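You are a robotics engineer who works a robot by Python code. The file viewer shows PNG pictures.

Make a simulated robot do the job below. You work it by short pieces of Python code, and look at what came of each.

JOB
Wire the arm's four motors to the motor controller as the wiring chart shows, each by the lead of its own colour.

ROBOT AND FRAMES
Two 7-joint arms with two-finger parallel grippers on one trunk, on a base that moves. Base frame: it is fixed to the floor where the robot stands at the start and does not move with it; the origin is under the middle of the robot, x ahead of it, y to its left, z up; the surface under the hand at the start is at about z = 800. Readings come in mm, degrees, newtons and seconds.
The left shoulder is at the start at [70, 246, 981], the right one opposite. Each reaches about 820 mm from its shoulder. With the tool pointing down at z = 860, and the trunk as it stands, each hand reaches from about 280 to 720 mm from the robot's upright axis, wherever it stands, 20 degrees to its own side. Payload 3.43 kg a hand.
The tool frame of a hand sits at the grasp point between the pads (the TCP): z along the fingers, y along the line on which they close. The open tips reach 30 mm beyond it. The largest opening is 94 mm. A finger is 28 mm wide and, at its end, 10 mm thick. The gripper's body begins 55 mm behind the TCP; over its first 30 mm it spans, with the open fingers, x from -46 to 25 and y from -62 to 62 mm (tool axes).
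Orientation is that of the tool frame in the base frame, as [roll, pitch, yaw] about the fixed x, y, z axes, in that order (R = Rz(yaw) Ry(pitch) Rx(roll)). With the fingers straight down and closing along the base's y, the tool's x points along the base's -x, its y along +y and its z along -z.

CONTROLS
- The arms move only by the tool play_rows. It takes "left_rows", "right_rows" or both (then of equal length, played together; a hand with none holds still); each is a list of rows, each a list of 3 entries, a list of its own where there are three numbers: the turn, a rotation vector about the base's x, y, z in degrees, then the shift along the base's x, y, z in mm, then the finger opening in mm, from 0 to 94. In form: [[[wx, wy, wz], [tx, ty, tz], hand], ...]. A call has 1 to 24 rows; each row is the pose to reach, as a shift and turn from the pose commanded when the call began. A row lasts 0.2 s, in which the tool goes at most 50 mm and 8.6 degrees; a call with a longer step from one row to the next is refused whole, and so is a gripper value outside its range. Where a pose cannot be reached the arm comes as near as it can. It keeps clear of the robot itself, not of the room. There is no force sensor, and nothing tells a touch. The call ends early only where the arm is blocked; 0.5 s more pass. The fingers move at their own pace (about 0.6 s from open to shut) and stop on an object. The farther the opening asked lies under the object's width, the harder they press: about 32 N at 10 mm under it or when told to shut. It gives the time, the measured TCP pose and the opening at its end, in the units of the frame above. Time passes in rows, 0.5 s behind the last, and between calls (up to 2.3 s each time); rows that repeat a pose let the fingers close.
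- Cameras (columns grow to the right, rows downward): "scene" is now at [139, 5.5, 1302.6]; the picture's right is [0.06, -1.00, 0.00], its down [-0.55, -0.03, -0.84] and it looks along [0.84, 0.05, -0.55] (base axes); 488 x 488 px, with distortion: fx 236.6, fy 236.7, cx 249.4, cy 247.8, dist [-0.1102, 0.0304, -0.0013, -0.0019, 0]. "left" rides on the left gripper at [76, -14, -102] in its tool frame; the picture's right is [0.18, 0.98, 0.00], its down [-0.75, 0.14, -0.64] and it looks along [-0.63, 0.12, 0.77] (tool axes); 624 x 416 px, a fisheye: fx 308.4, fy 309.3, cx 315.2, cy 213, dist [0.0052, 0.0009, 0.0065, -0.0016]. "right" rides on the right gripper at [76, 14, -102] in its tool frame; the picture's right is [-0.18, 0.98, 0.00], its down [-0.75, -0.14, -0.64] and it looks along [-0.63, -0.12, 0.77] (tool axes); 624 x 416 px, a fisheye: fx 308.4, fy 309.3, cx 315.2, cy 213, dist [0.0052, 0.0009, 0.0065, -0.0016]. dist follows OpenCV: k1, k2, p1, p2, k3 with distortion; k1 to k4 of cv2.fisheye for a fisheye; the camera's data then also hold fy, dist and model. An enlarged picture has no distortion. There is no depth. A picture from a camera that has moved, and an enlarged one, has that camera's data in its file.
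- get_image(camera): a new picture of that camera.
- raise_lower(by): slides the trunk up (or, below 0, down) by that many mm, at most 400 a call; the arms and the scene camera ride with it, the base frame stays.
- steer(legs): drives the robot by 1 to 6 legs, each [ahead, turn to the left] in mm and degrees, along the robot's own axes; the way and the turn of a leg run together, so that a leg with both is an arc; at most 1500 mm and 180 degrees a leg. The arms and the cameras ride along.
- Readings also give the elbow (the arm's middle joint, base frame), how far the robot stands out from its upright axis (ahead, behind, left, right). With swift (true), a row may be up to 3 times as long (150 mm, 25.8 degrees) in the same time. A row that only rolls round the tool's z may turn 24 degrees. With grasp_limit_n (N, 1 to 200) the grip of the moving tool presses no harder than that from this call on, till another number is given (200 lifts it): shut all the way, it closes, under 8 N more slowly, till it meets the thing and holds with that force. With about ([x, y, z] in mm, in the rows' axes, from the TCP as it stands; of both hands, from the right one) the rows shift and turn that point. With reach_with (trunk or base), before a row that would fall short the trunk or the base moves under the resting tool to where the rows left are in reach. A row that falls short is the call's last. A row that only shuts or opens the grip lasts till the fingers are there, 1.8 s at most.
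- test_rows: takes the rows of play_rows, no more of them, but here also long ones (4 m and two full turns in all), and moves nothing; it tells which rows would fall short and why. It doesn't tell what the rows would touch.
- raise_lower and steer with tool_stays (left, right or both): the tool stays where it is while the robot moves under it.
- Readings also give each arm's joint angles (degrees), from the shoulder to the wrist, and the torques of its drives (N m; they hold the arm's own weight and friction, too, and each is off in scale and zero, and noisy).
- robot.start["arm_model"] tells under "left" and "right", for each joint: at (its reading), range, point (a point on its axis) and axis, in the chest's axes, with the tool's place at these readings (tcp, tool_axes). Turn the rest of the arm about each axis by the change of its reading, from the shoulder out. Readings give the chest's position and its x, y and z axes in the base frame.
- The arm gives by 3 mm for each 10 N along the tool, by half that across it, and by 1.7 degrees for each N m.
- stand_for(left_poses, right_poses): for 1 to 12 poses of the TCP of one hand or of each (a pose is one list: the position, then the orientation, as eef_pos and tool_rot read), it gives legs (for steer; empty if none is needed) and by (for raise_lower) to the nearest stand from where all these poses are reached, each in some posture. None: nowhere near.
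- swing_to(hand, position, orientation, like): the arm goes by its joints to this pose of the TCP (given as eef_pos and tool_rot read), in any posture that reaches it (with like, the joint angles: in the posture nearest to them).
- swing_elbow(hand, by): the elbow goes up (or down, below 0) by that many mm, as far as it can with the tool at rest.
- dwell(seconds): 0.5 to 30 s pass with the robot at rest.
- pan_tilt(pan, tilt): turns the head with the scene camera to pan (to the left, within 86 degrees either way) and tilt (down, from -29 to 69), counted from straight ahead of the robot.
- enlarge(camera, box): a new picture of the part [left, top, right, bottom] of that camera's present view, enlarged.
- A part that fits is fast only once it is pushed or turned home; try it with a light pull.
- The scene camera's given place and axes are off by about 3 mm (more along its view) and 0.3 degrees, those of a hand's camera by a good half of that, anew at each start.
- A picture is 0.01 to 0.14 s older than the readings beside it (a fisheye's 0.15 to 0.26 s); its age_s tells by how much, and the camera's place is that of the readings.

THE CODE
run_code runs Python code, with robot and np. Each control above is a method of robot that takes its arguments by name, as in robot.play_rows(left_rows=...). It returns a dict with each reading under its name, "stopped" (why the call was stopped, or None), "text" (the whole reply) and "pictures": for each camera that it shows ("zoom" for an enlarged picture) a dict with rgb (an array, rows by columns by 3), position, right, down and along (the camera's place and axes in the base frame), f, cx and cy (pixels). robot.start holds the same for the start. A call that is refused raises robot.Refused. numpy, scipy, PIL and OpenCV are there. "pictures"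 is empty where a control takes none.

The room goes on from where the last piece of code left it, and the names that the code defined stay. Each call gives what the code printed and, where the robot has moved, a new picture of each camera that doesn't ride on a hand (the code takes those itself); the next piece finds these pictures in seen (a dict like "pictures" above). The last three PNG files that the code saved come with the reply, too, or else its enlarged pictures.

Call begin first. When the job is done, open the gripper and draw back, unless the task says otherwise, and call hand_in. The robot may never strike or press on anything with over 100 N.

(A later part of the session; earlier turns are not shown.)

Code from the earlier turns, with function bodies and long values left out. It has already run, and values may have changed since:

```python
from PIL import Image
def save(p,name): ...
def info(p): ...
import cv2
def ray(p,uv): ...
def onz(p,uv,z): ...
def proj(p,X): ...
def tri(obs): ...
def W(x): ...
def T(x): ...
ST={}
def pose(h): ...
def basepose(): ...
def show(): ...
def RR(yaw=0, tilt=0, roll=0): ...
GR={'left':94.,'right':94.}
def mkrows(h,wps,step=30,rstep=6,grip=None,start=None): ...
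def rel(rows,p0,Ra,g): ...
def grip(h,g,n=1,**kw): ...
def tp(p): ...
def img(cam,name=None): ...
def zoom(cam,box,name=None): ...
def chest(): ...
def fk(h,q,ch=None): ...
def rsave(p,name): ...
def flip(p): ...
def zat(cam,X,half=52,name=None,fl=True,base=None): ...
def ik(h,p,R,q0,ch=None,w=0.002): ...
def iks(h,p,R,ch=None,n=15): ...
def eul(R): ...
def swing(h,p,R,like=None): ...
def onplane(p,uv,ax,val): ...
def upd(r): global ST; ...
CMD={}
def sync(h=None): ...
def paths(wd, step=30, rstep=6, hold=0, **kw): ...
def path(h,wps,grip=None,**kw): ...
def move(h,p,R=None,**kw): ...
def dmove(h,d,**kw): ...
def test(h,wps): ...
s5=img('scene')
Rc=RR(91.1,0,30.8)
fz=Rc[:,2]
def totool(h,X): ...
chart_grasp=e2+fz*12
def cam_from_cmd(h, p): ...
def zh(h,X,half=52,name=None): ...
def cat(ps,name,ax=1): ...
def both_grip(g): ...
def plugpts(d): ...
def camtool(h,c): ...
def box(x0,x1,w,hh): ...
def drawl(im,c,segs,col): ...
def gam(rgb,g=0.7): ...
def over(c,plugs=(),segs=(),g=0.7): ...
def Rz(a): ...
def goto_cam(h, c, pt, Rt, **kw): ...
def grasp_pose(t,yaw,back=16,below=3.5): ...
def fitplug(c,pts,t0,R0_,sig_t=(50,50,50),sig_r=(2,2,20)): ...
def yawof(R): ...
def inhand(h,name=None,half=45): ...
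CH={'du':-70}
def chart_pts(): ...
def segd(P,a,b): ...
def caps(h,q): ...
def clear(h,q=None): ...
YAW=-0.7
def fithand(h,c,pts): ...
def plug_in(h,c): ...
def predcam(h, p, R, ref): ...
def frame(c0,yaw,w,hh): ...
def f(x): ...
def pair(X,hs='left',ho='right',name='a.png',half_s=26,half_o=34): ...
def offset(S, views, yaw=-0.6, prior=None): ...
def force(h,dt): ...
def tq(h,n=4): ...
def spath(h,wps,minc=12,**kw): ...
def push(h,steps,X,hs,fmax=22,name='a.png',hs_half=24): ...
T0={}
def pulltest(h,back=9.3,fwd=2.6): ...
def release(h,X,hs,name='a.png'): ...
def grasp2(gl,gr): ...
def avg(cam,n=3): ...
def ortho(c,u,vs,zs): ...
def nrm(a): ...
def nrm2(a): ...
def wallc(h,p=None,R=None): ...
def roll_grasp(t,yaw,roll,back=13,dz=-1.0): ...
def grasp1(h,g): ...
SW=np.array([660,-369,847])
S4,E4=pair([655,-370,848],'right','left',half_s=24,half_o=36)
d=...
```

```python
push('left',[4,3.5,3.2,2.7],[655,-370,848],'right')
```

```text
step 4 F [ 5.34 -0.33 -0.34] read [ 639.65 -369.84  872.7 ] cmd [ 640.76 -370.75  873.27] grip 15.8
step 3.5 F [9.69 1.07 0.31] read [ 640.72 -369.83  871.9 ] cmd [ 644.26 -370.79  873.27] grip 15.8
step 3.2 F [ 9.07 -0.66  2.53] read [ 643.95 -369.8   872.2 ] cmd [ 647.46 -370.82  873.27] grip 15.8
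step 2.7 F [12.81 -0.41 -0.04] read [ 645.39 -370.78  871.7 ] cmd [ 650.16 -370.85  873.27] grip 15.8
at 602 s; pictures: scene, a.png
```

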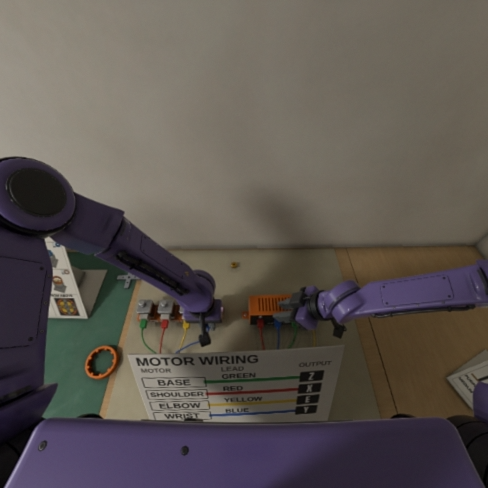

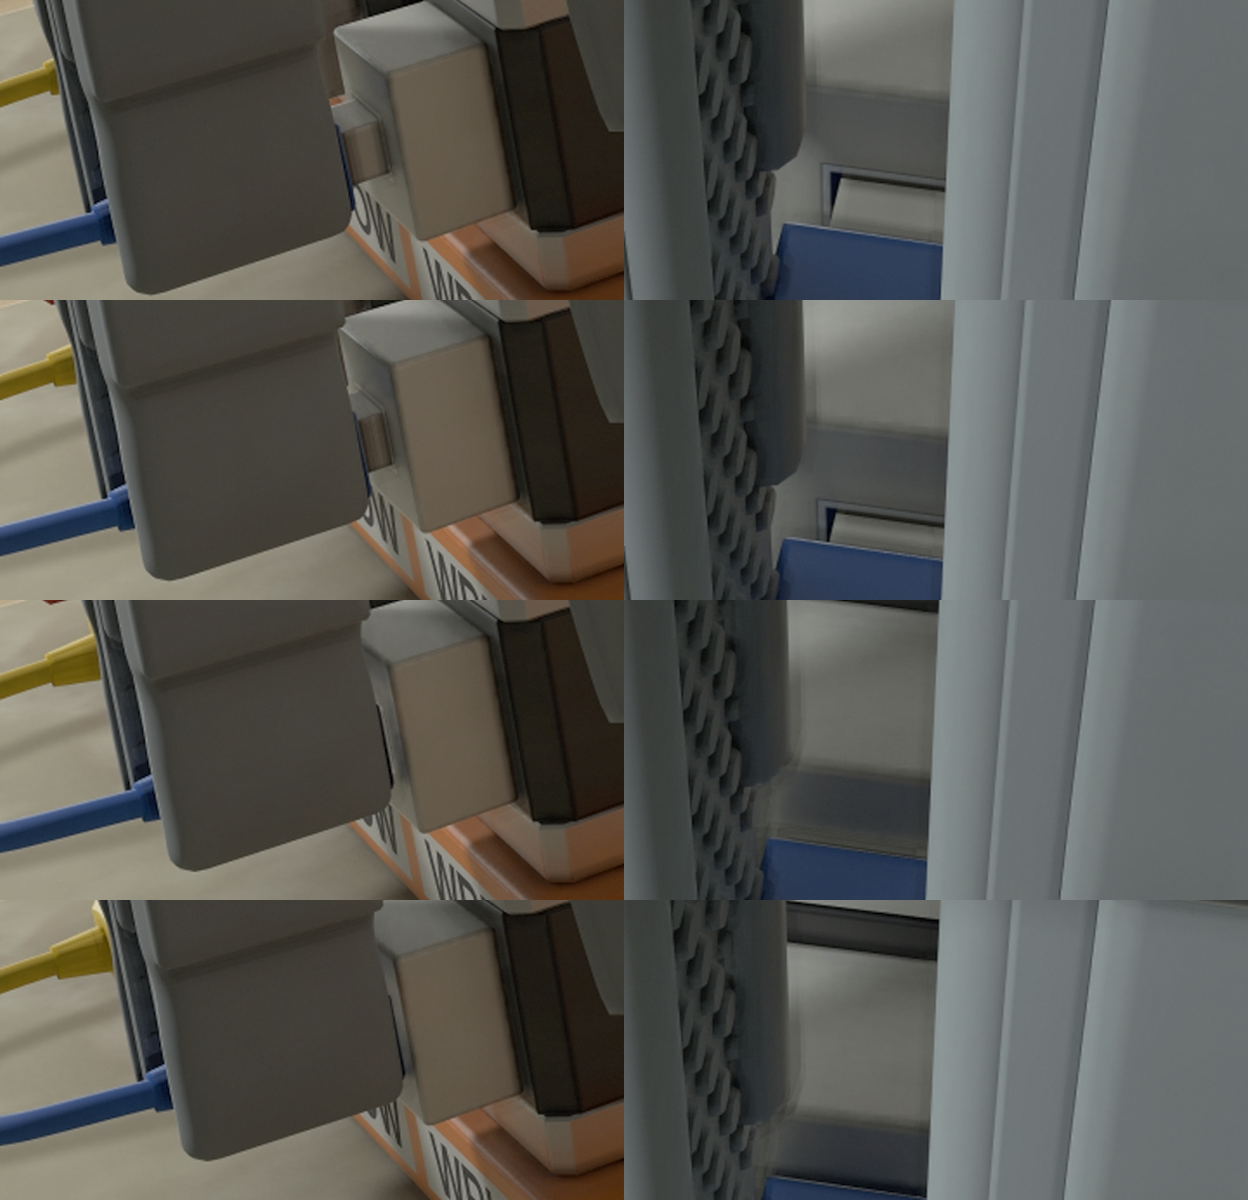

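```python
if pulltest('left',10.0,3.0):
    release('left',[650,-370,847],'right',name='b.png')
    ok=spath('right',[([668,-600,965],RR(60,20)),([680,-640,1050],RR(60,0)),([660,-640,1090],RR(70,0,10))],step=20,rstep=6,hold=1)
    ok=ok and spath('left',[([670,-340,1000],RR(-10,0)),([660,-260,1090],RR(-60,0,-10))],step=20,rstep=6,hold=3)
    pl=cam_from_cmd('left',flip(img('left')));pr=cam_from_cmd('right',flip(img('right')));cat([over(pl),over(pr)],'a.png')
```

```text
pull F [-4.37 -0.34 -0.05] moved [-0.5   0.09 -0.4 ]
neutral F [-1.01 -0.12  0.59] cmd [ 643.16 -370.78  873.27]
('chart', {'upper': 183, 'fore': 91, 'wrist': 83, 'body': 115, 'cam': 35}, 'gear', 362)
[ 668. -600.  965.] ('chart', {'upper': 205, 'fore': 97, 'wrist': 86, 'body': 79, 'cam': 64}, 'gear', 634) [126.7, 35.5, 33.1, 128.7, -85.6, -32.2, 30.2]
[ 680. -640. 1050.] ('chart', {'upper': 204, 'fore': 196, 'wrist': 147, 'body': 122, 'cam': 129}, 'gear', 649) [139.1, 32.8, 37.6, 121.7, -43.2, -65.0, 16.6]
[ 660. -640. 1090.] ('chart', {'upper': 204, 'fore': 229, 'wrist': 166, 'body': 140, 'cam': 166}, 'gear', 661) [140.4, 37.8, 41.6, 119.7, -27.4, -78.5, 4.0]
[ 670. -340. 1000.] ('chart', {'upper': 187, 'fore': 157, 'wrist': 120, 'body': 126, 'cam': 69}, 'gear', 332) [136.0, 27.0, 32.3, 124.5, -51.5, -52.6, 71.2]
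[ 660. -260. 1090.] ('chart', {'upper': 186, 'fore': 228, 'wrist': 171, 'body': 146, 'cam': 167}, 'gear', 278) [144.7, 56.2, 35.7, 124.6, -33.7, -86.6, 14.7]
at 618 s; pictures: scene, b.png, a.png
```

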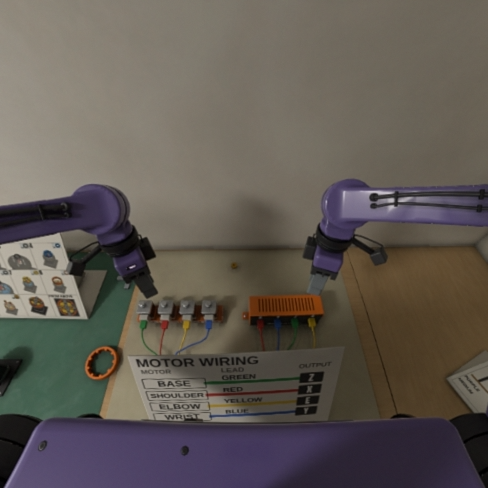

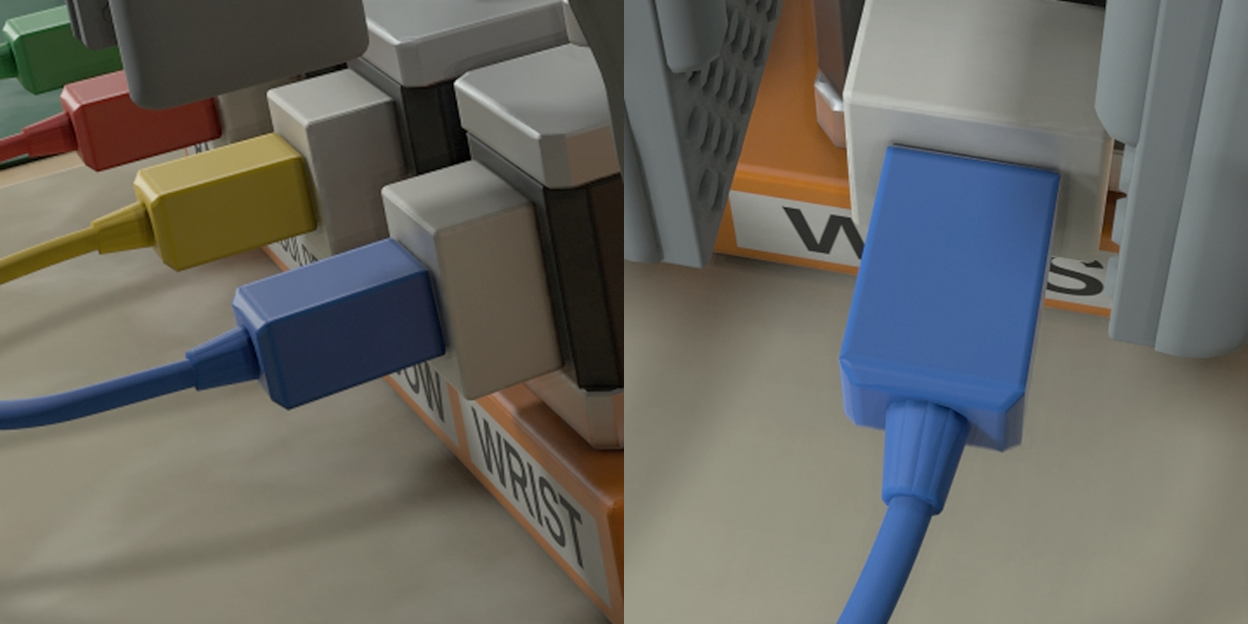

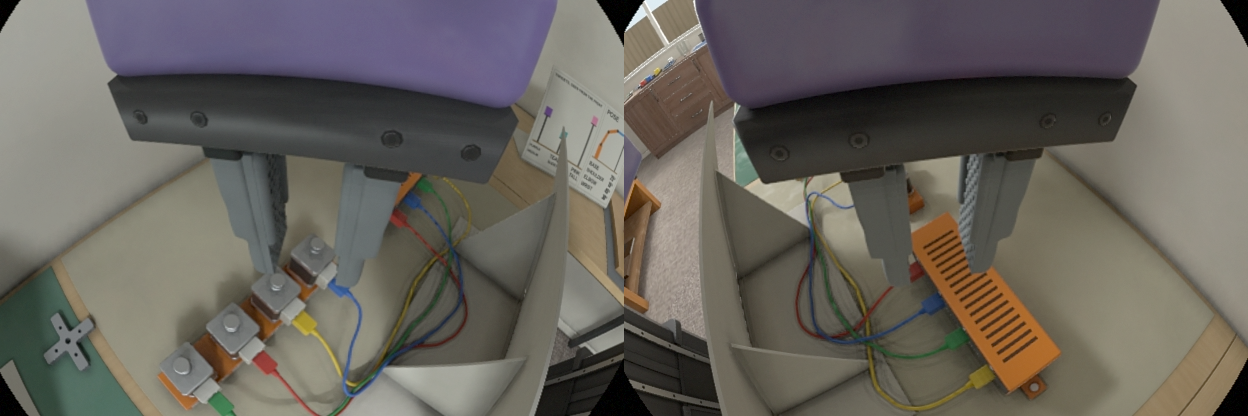

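```python
ok=spath('left',[([660,-150,1060],RR(-60,10)),([625,-125,1000],RR(-75,28))],step=20,rstep=6,hold=1)
GR['right']=36
cg=chart_grasp+np.array([-70,0,-0.5])
ok=ok and path('right',[([640,-560,1150],RR(85,0,20)),(cg-fz*75,Rc)],step=20,hold=3)
print(clear('right'))
pl=cam_from_cmd('left',flip(img('left')));pr=cam_from_cmd('right',flip(img('right')));cat([over(pl),over(pr)],'b.png')
zz=zat('right',cg-fz*12,70,'a.png');print(proj(zz,cg-fz*12),CMD['right'][0],pose('right')[0])
```

```text
[ 660. -150. 1060.] ('chart', {'upper': 187, 'fore': 205, 'wrist': 166, 'body': 137, 'cam': 196}, 'gear', 183) [151.1, 98.8, 31.8, 130.1, -56.7, -106.4, 10.8]
[ 625. -125. 1000.] ('chart', {'upper': 182, 'fore': 189, 'wrist': 158, 'body': 137, 'cam': 217}, 'gear', 157) [144.3, 127.3, 37.4, 127.8, -56.8, -109.3, -23.6]
('chart', {'upper': 204, 'fore': 202, 'wrist': 124, 'body': 114, 'cam': 147}, 'gear', 512)
[309.48 287.46] [ 542.54 -460.41 1113.64] [ 542.55 -458.96 1115.1 ]
at 625 s; pictures: scene, b.png, a.png
```

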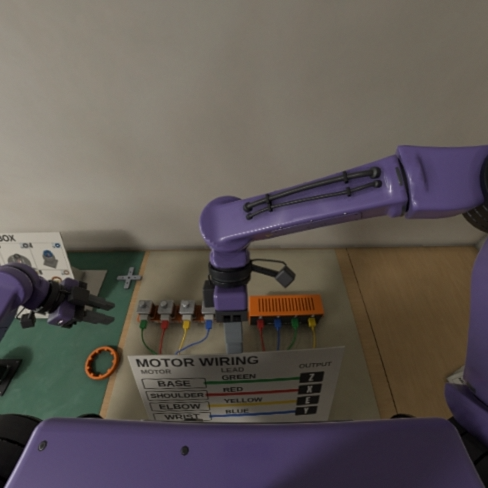

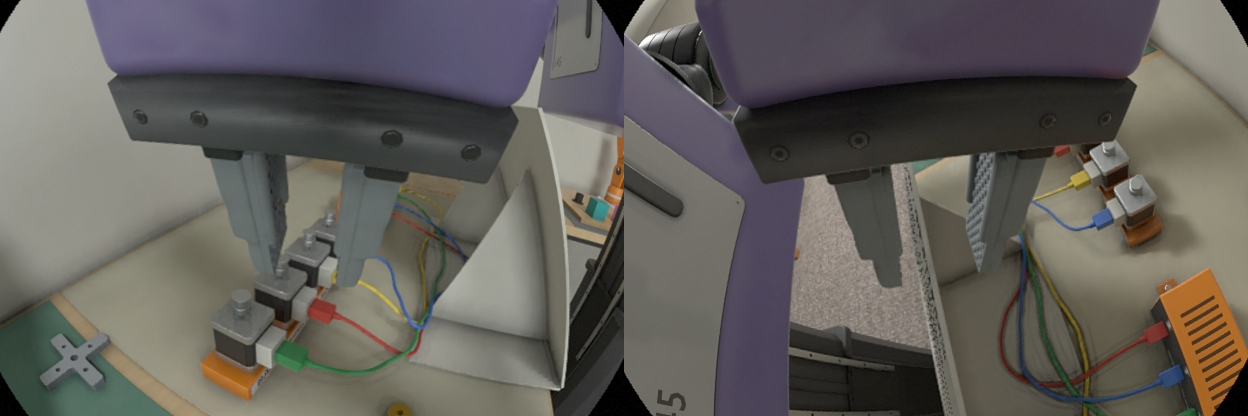

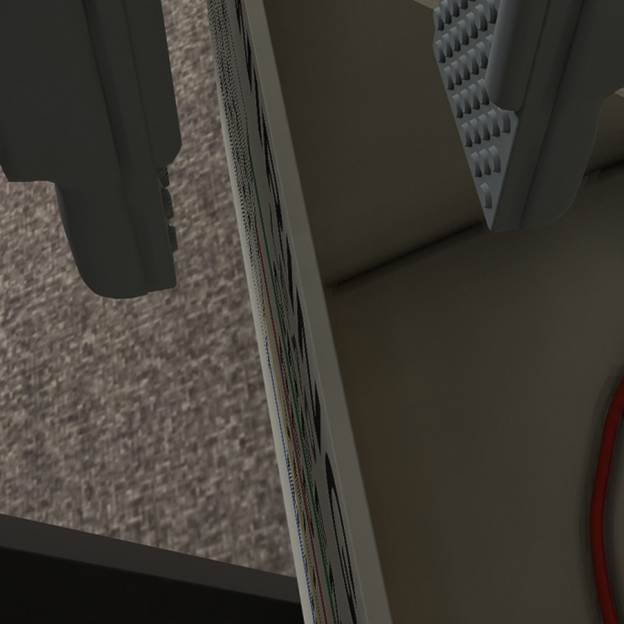

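```python
print(T(ST['left_elbow']))
move('right',cg,Rc,step=15,hold=1)
print(grip('right',0,n=4,grasp_limit_n=25))
dmove('right',[0,0,2.0],step=2,hold=1);t0=tq('right',3)
ims=[]
for i in range(2):
    dmove('right',[20,0,0],step=4,hold=2);print(force('right',tq('right',3)-t0))
    pl=flip(img('left'));pr=flip(img('right'));ims.append(np.hstack([over(pl)['rgb'],over(pr)['rgb']]))
Image.fromarray(np.vstack(ims)).save('a.png')
```

```text
[ 280.65   11.49 1098.5 ]
7.3
[0.3  0.12 0.13]
[ 1.72 -0.71 -0.83]
at 634 s; pictures: scene, a.png
```

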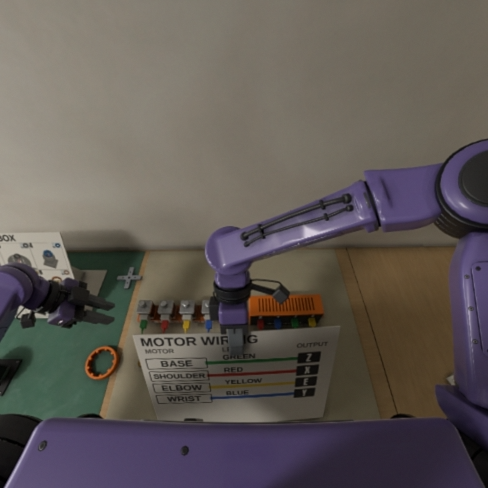

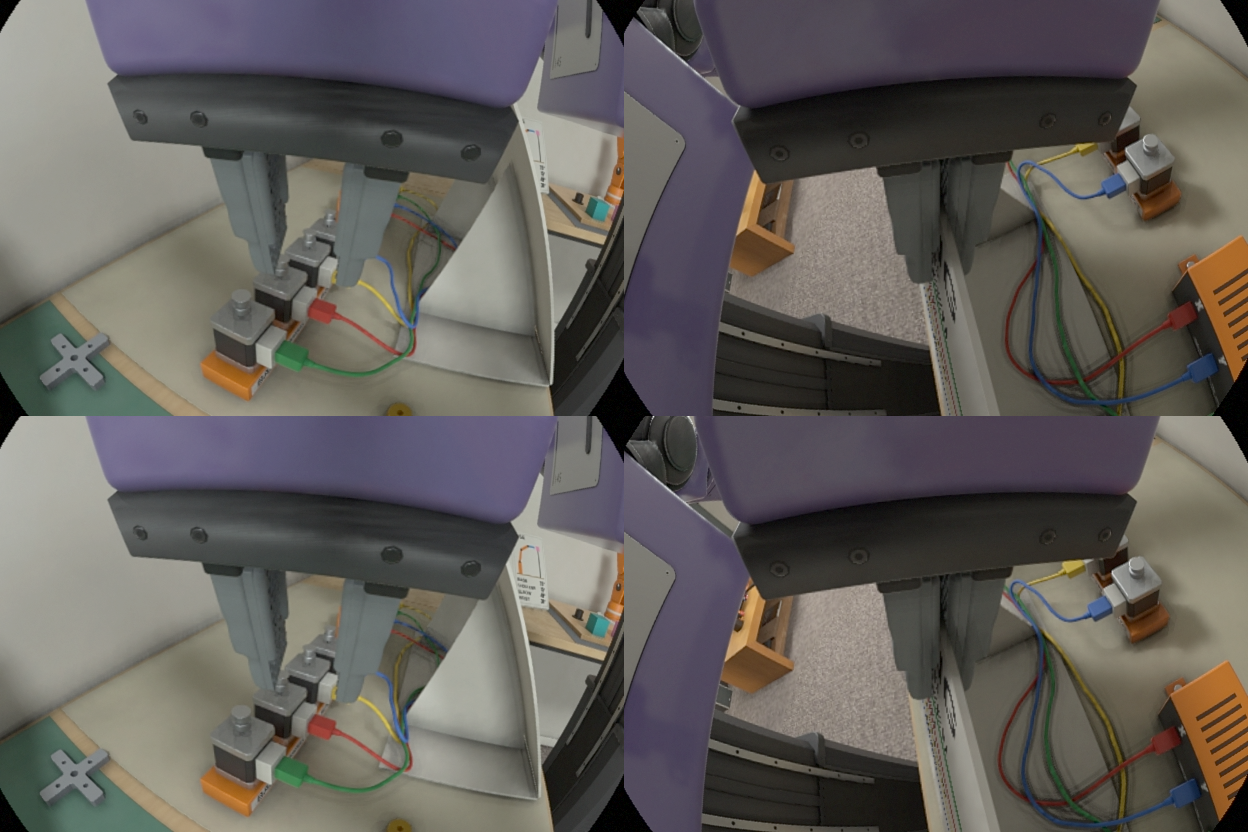

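```python
ims=[]
for dx in (15,13):
    dmove('right',[dx,0,0],step=3,hold=2);F=force('right',tq('right',3)-t0);print(F)
    a=zh('left',[615,-320,830],105);pr=flip(zoom('right',[0,0,330,330]));ims.append(np.hstack([over(a)['rgb'],over(pr)['rgb']]))
    if F[0]>5: break
Image.fromarray(np.vstack(ims)).save('a.png')
```

```text
[ 1.58 -0.6   2.49]
[ 3.41 -0.76  0.12]
at 639 s; pictures: scene, a.png
```

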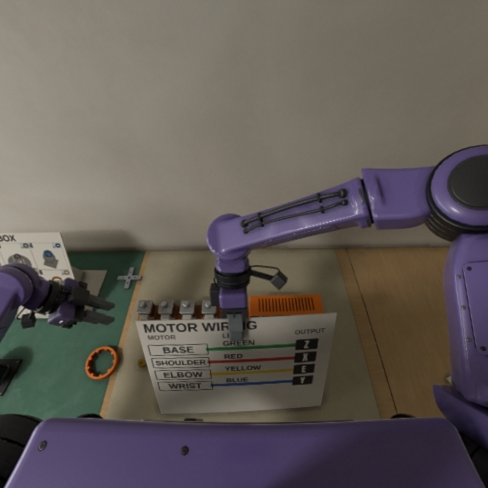

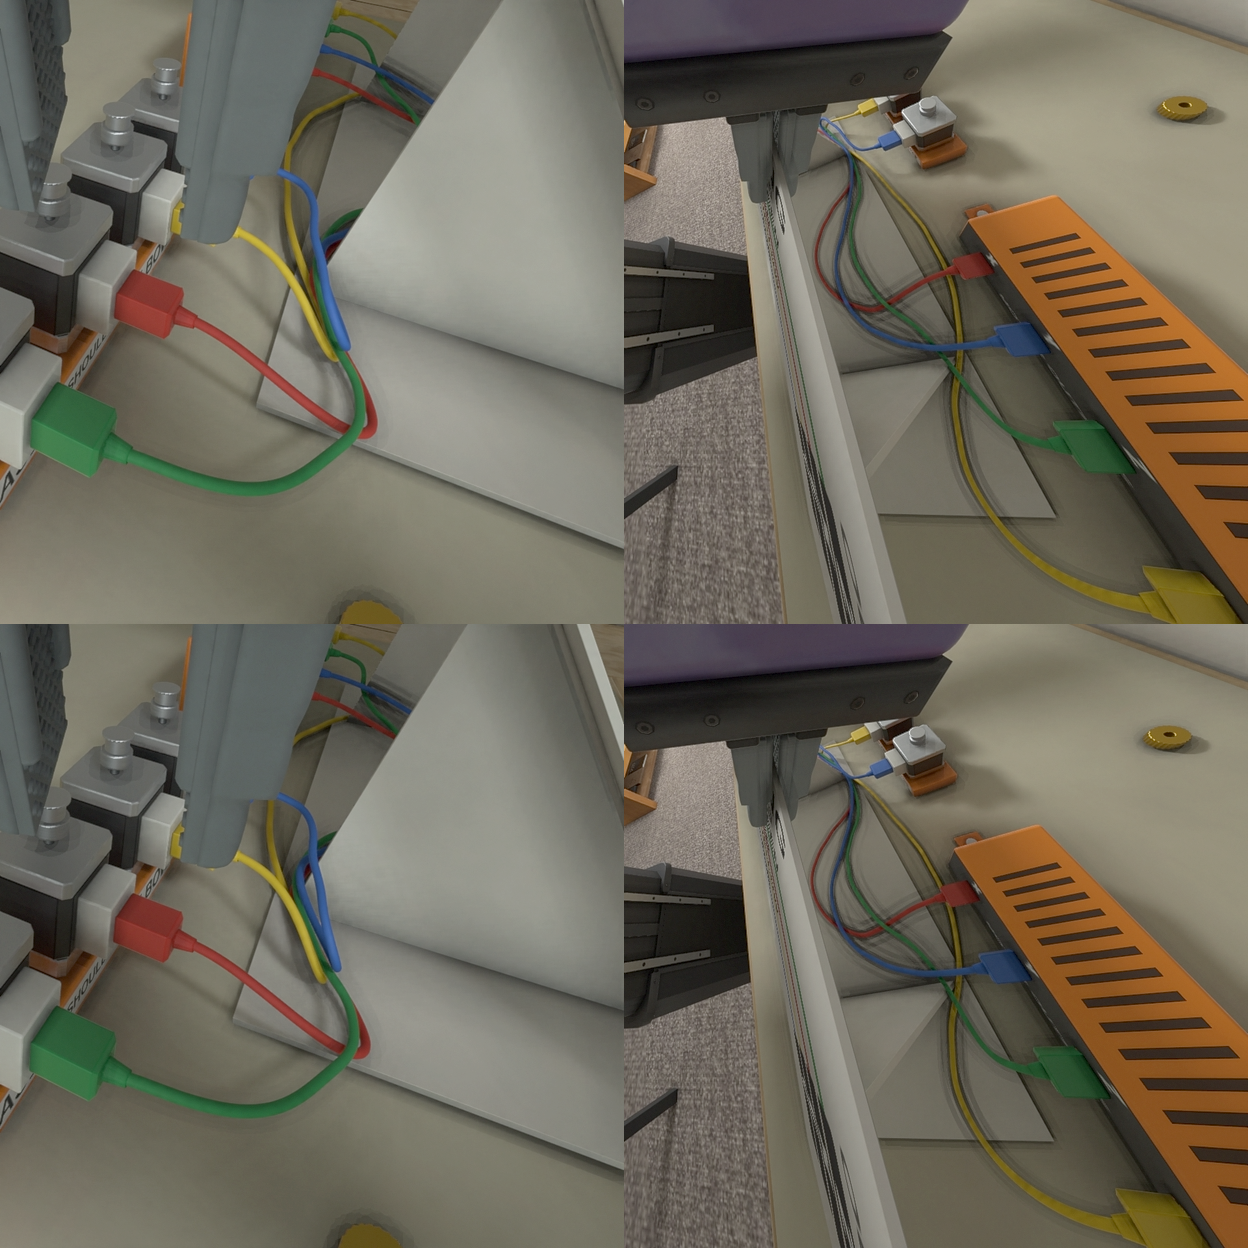

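```python
dmove('right',[0,0,-2.0],step=2,hold=2)
grip('right',36,n=3)
dmove('right',-fz*85,step=12,hold=2)
CH['du']=-4
z3=zoom('scene',[125,225,365,465],'c.png')
pl=cam_from_cmd('left',flip(img('left')));pr=cam_from_cmd('right',flip(img('right')));cat([over(pl),over(pr)],'a.png')
```

```text
at 643 s; pictures: scene, c.png, a.png
```

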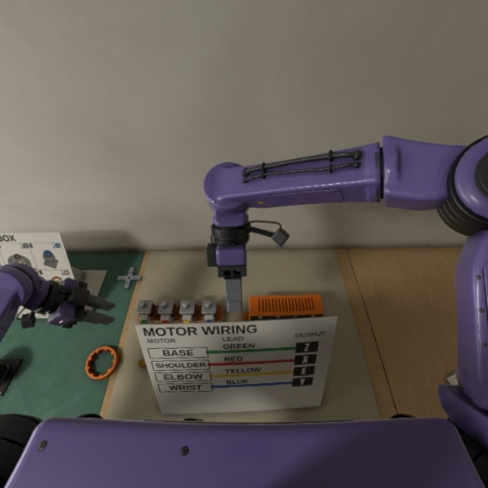

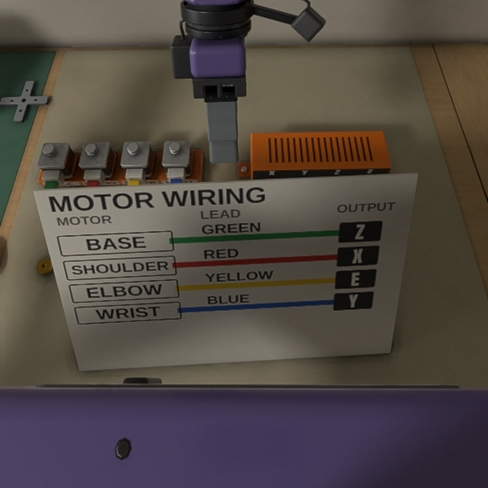

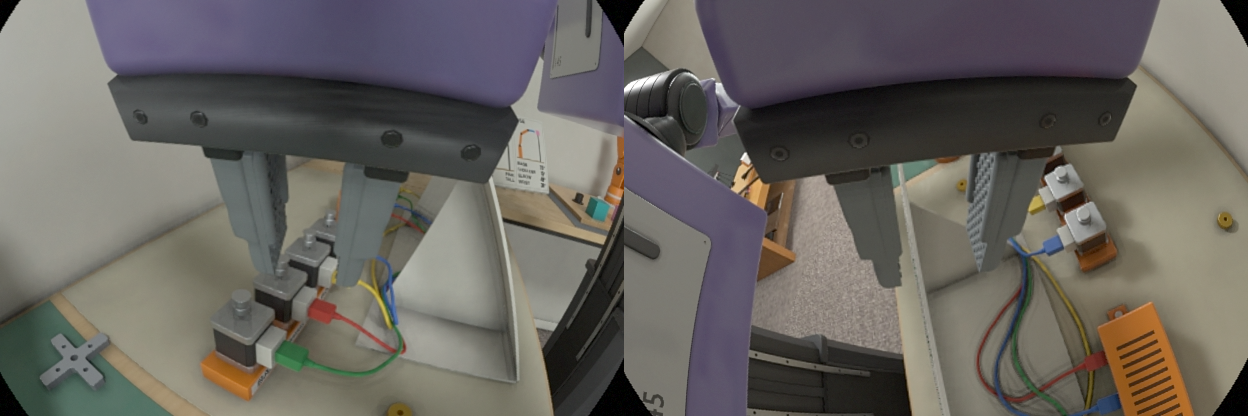

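```python
ok=spath('right',[([680,-580,1130],RR(90,0,8)),([675,-585,1090],RR(90,0,0))],step=20,hold=1)
r=upd(robot.swing_elbow(hand='left',by=150));print(clear('left'),T(ST['left_elbow']))
ok=spath('left',[([670,-140,1080],RR(-75,10)),([680,-270,1090],RR(-90,0))],step=20,hold=3)
a=zh('left',[648,-272,848],135);b=zh('right',[648,-602,848],100)
cat([over(a),over(b)],'a.png')
```

```text
[ 680. -580. 1130.] ('chart', {'upper': 253, 'fore': 239, 'wrist': 166, 'body': 144, 'cam': 182}, 'gear', 603) [136.2, 27.9, 52.7, 109.9, -21.2, -87.0, -7.2]
[ 675. -585. 1090.] ('chart', {'upper': 252, 'fore': 190, 'wrist': 122, 'body': 95, 'cam': 135}, 'gear', 603) [136.4, 29.1, 49.5, 118.5, -37.1, -73.6, -4.6]
('chart', {'upper': 235, 'fore': 187, 'wrist': 133, 'body': 122, 'cam': 200}, 'gear', 157) [ 290.     54.95 1241.5 ]
[ 670. -140. 1080.] ('chart', {'upper': 236, 'fore': 215, 'wrist': 155, 'body': 131, 'cam': 212}, 'gear', 179) [91.7, 92.3, 92.2, 125.3, -49.0, -103.2, -8.3]
[ 680. -270. 1090.] ('chart', {'upper': 213, 'fore': 175, 'wrist': 126, 'body': 98, 'cam': 150}, 'gear', 276) [94.9, 65.0, 92.2, 126.1, -46.1, -115.4, 10.9]
at 652 s; pictures: scene, a.png
```

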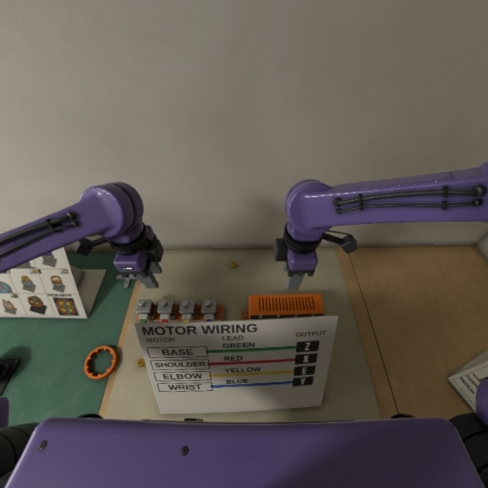

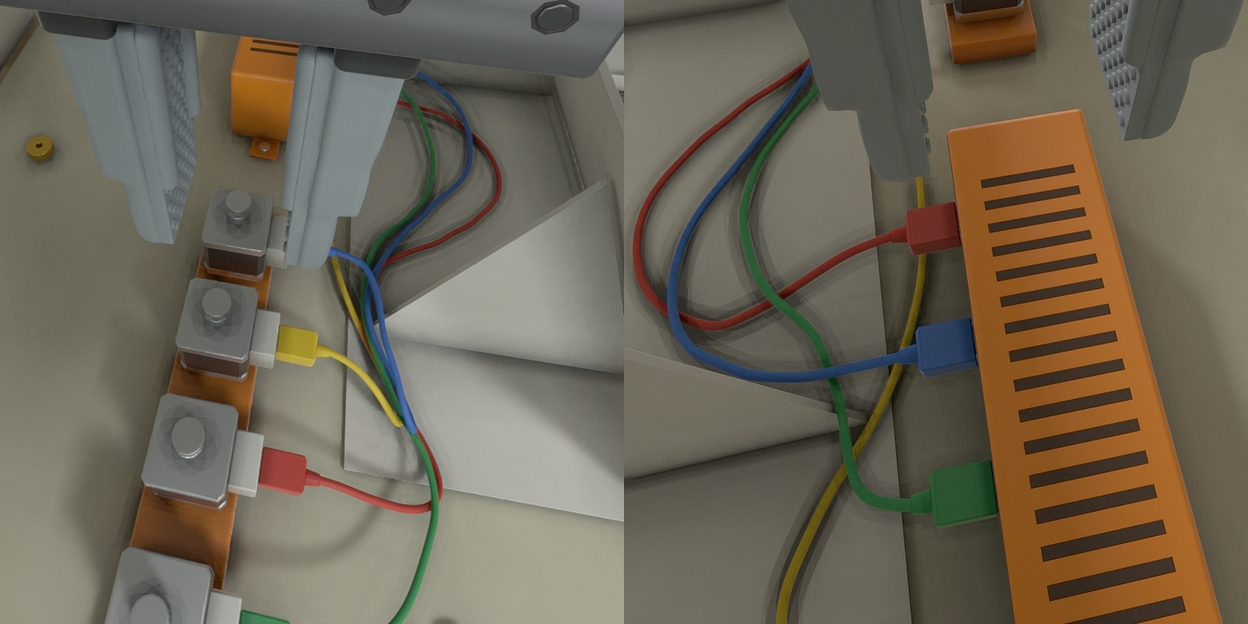

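```python
paths({'left':[([680,-215,1125],RR(-90,0))],'right':[([668,-650,1125],RR(90,0))]},step=20,hold=1)
both_grip(94)
upd(robot.dwell(seconds=2))
def sm(p): return cv2.resize(over(p)['rgb'],(312,312),interpolation=cv2.INTER_AREA)
top=[sm(zh('left',[650,v,850],24)) for v in(-173,-238,-304,-369)]
bot=[sm(zh('right',[650,v,848],24)) for v in(-524,-576,-628,-680)]
Image.fromarray(np.vstack([np.hstack(top),np.hstack(bot)])).save('a.png')
pl=flip(img('left'));pr=flip(img('right'));cat([over(pl),over(pr)],'b.png')
```

```text
at 657 s; pictures: scene, a.png, b.png
```

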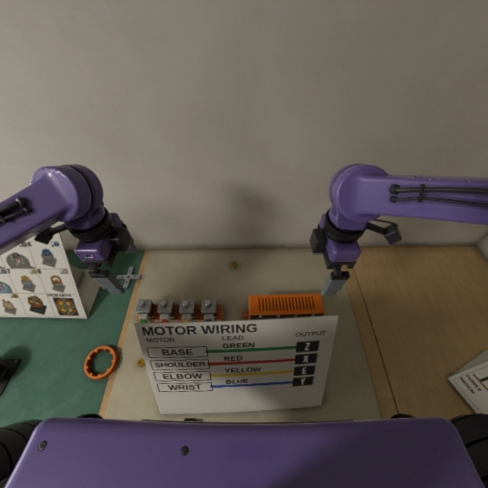

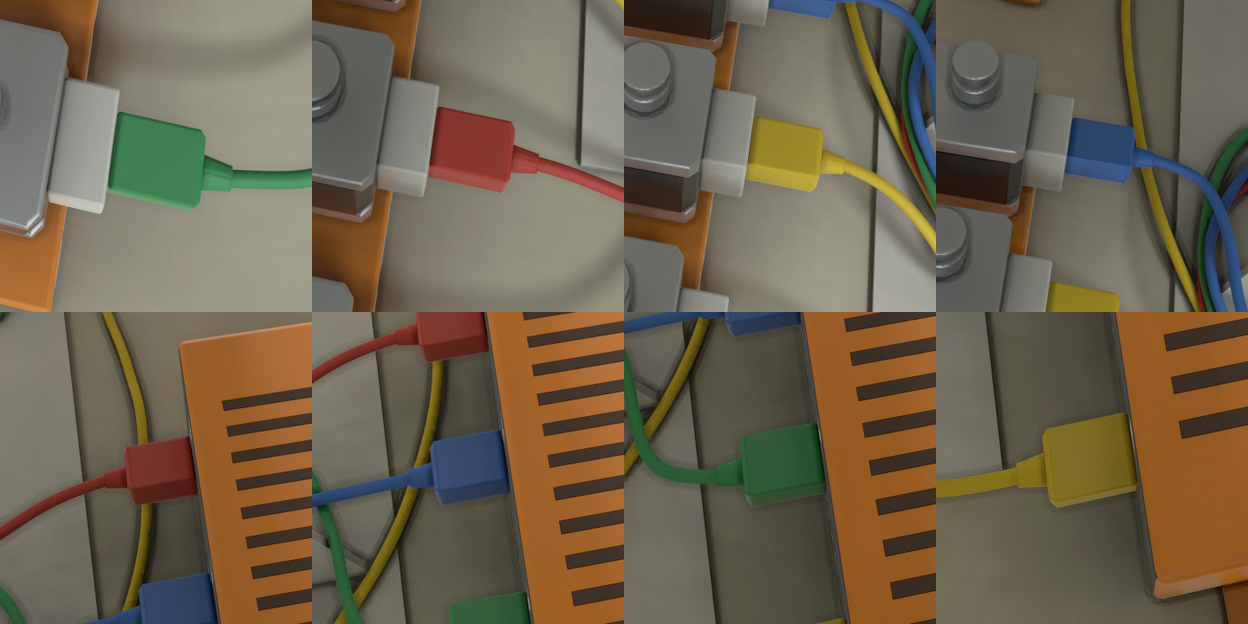

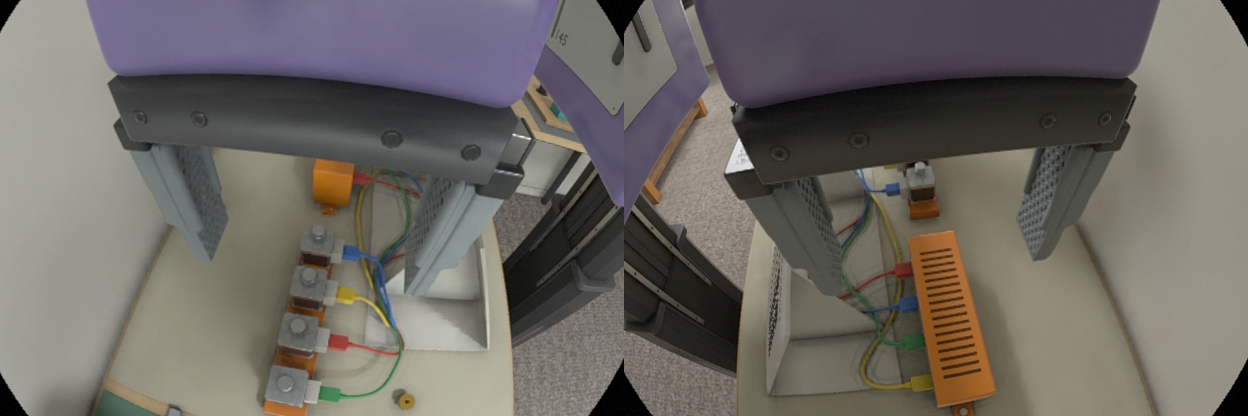

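```python
paths({'left':[([700,-200,1260],RR(-45,0))],'right':[([700,-720,1260],RR(45,0))]},step=25,hold=1)
upd(robot.dwell(seconds=2));show();print(clear('left'),clear('right'))
s6=img('scene')
Image.fromarray(cv2.resize(np.vstack([s5['rgb'][220:425],s6['rgb'][220:425]]),None,fx=2.2,fy=2.2,interpolation=cv2.INTER_CUBIC)).save('a.png')
```

```text
left [ 701.94 -199.54 1258.1 ] x [-0.71  0.71 -0.  ] z [ 0.  0. -1.] grip 94.1 q [125.7, 65.0, 84.3, 108.7, -10.9, -142.5, 59.3] elbow [ 475.99   15.41 1322.1 ]
right [ 701.16 -720.62 1259.6 ] x [-0.7  -0.71 -0.  ] z [-0.  0. -1.] grip 93.6 q [158.1, 45.1, 43.4, 106.0, -12.2, -108.6, 29.6] elbow [ 430.18 -919.28 1432.7 ]
base [ 270.1 -474.5   -1.6] chest z 1237.3 t 661.3
('chart', {'upper': 228, 'fore': 309, 'wrist': 289, 'body': 267, 'cam': 302}, 'gear', 321) ('chart', {'upper': 252, 'fore': 351, 'wrist': 287, 'body': 267, 'cam': 302}, 'gear', 762)
at 661 s; pictures: scene, a.png
```

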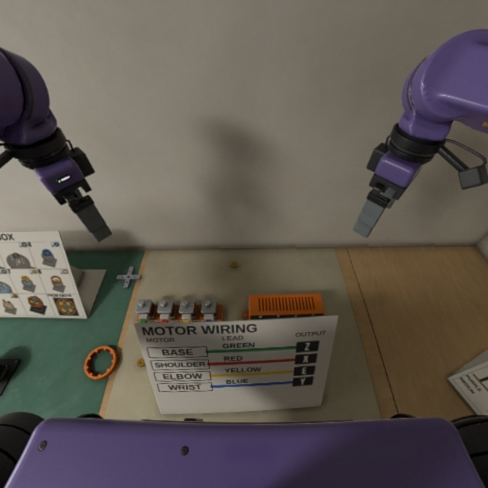

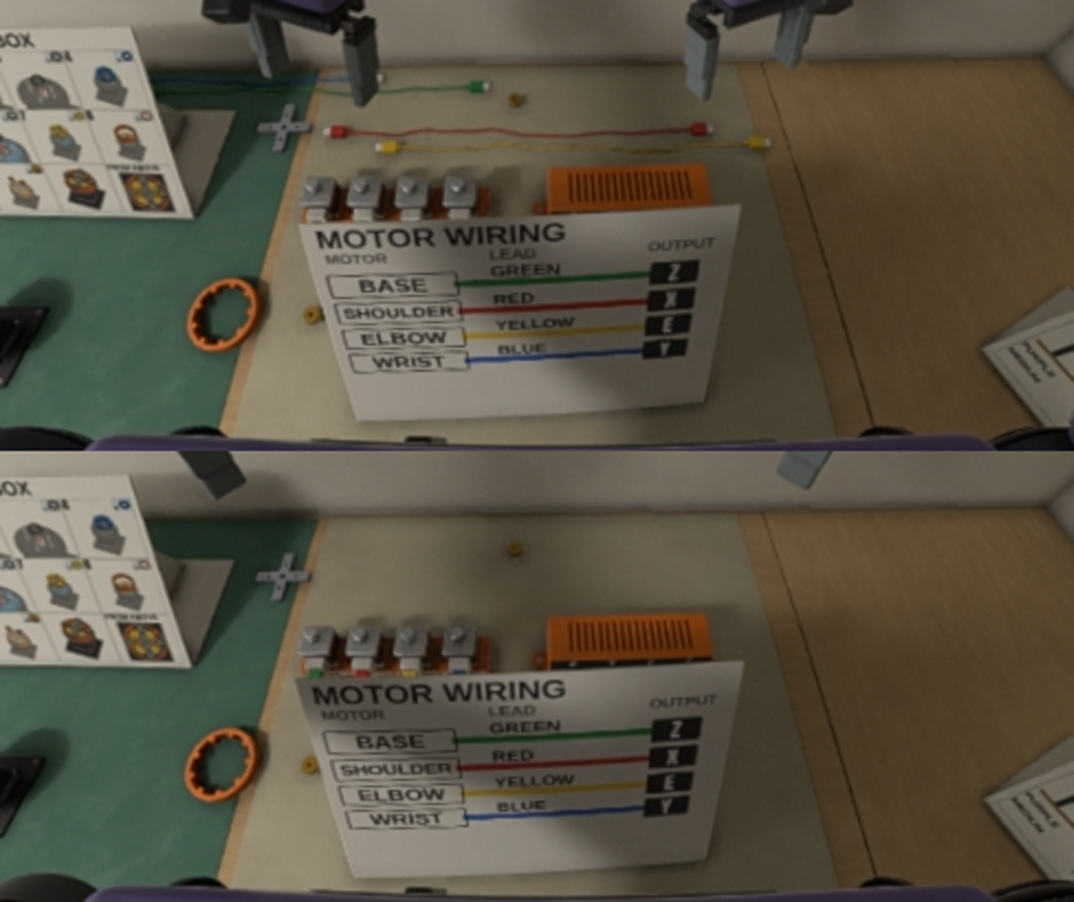

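Request:
hand_in()

```text
Handed in.
```

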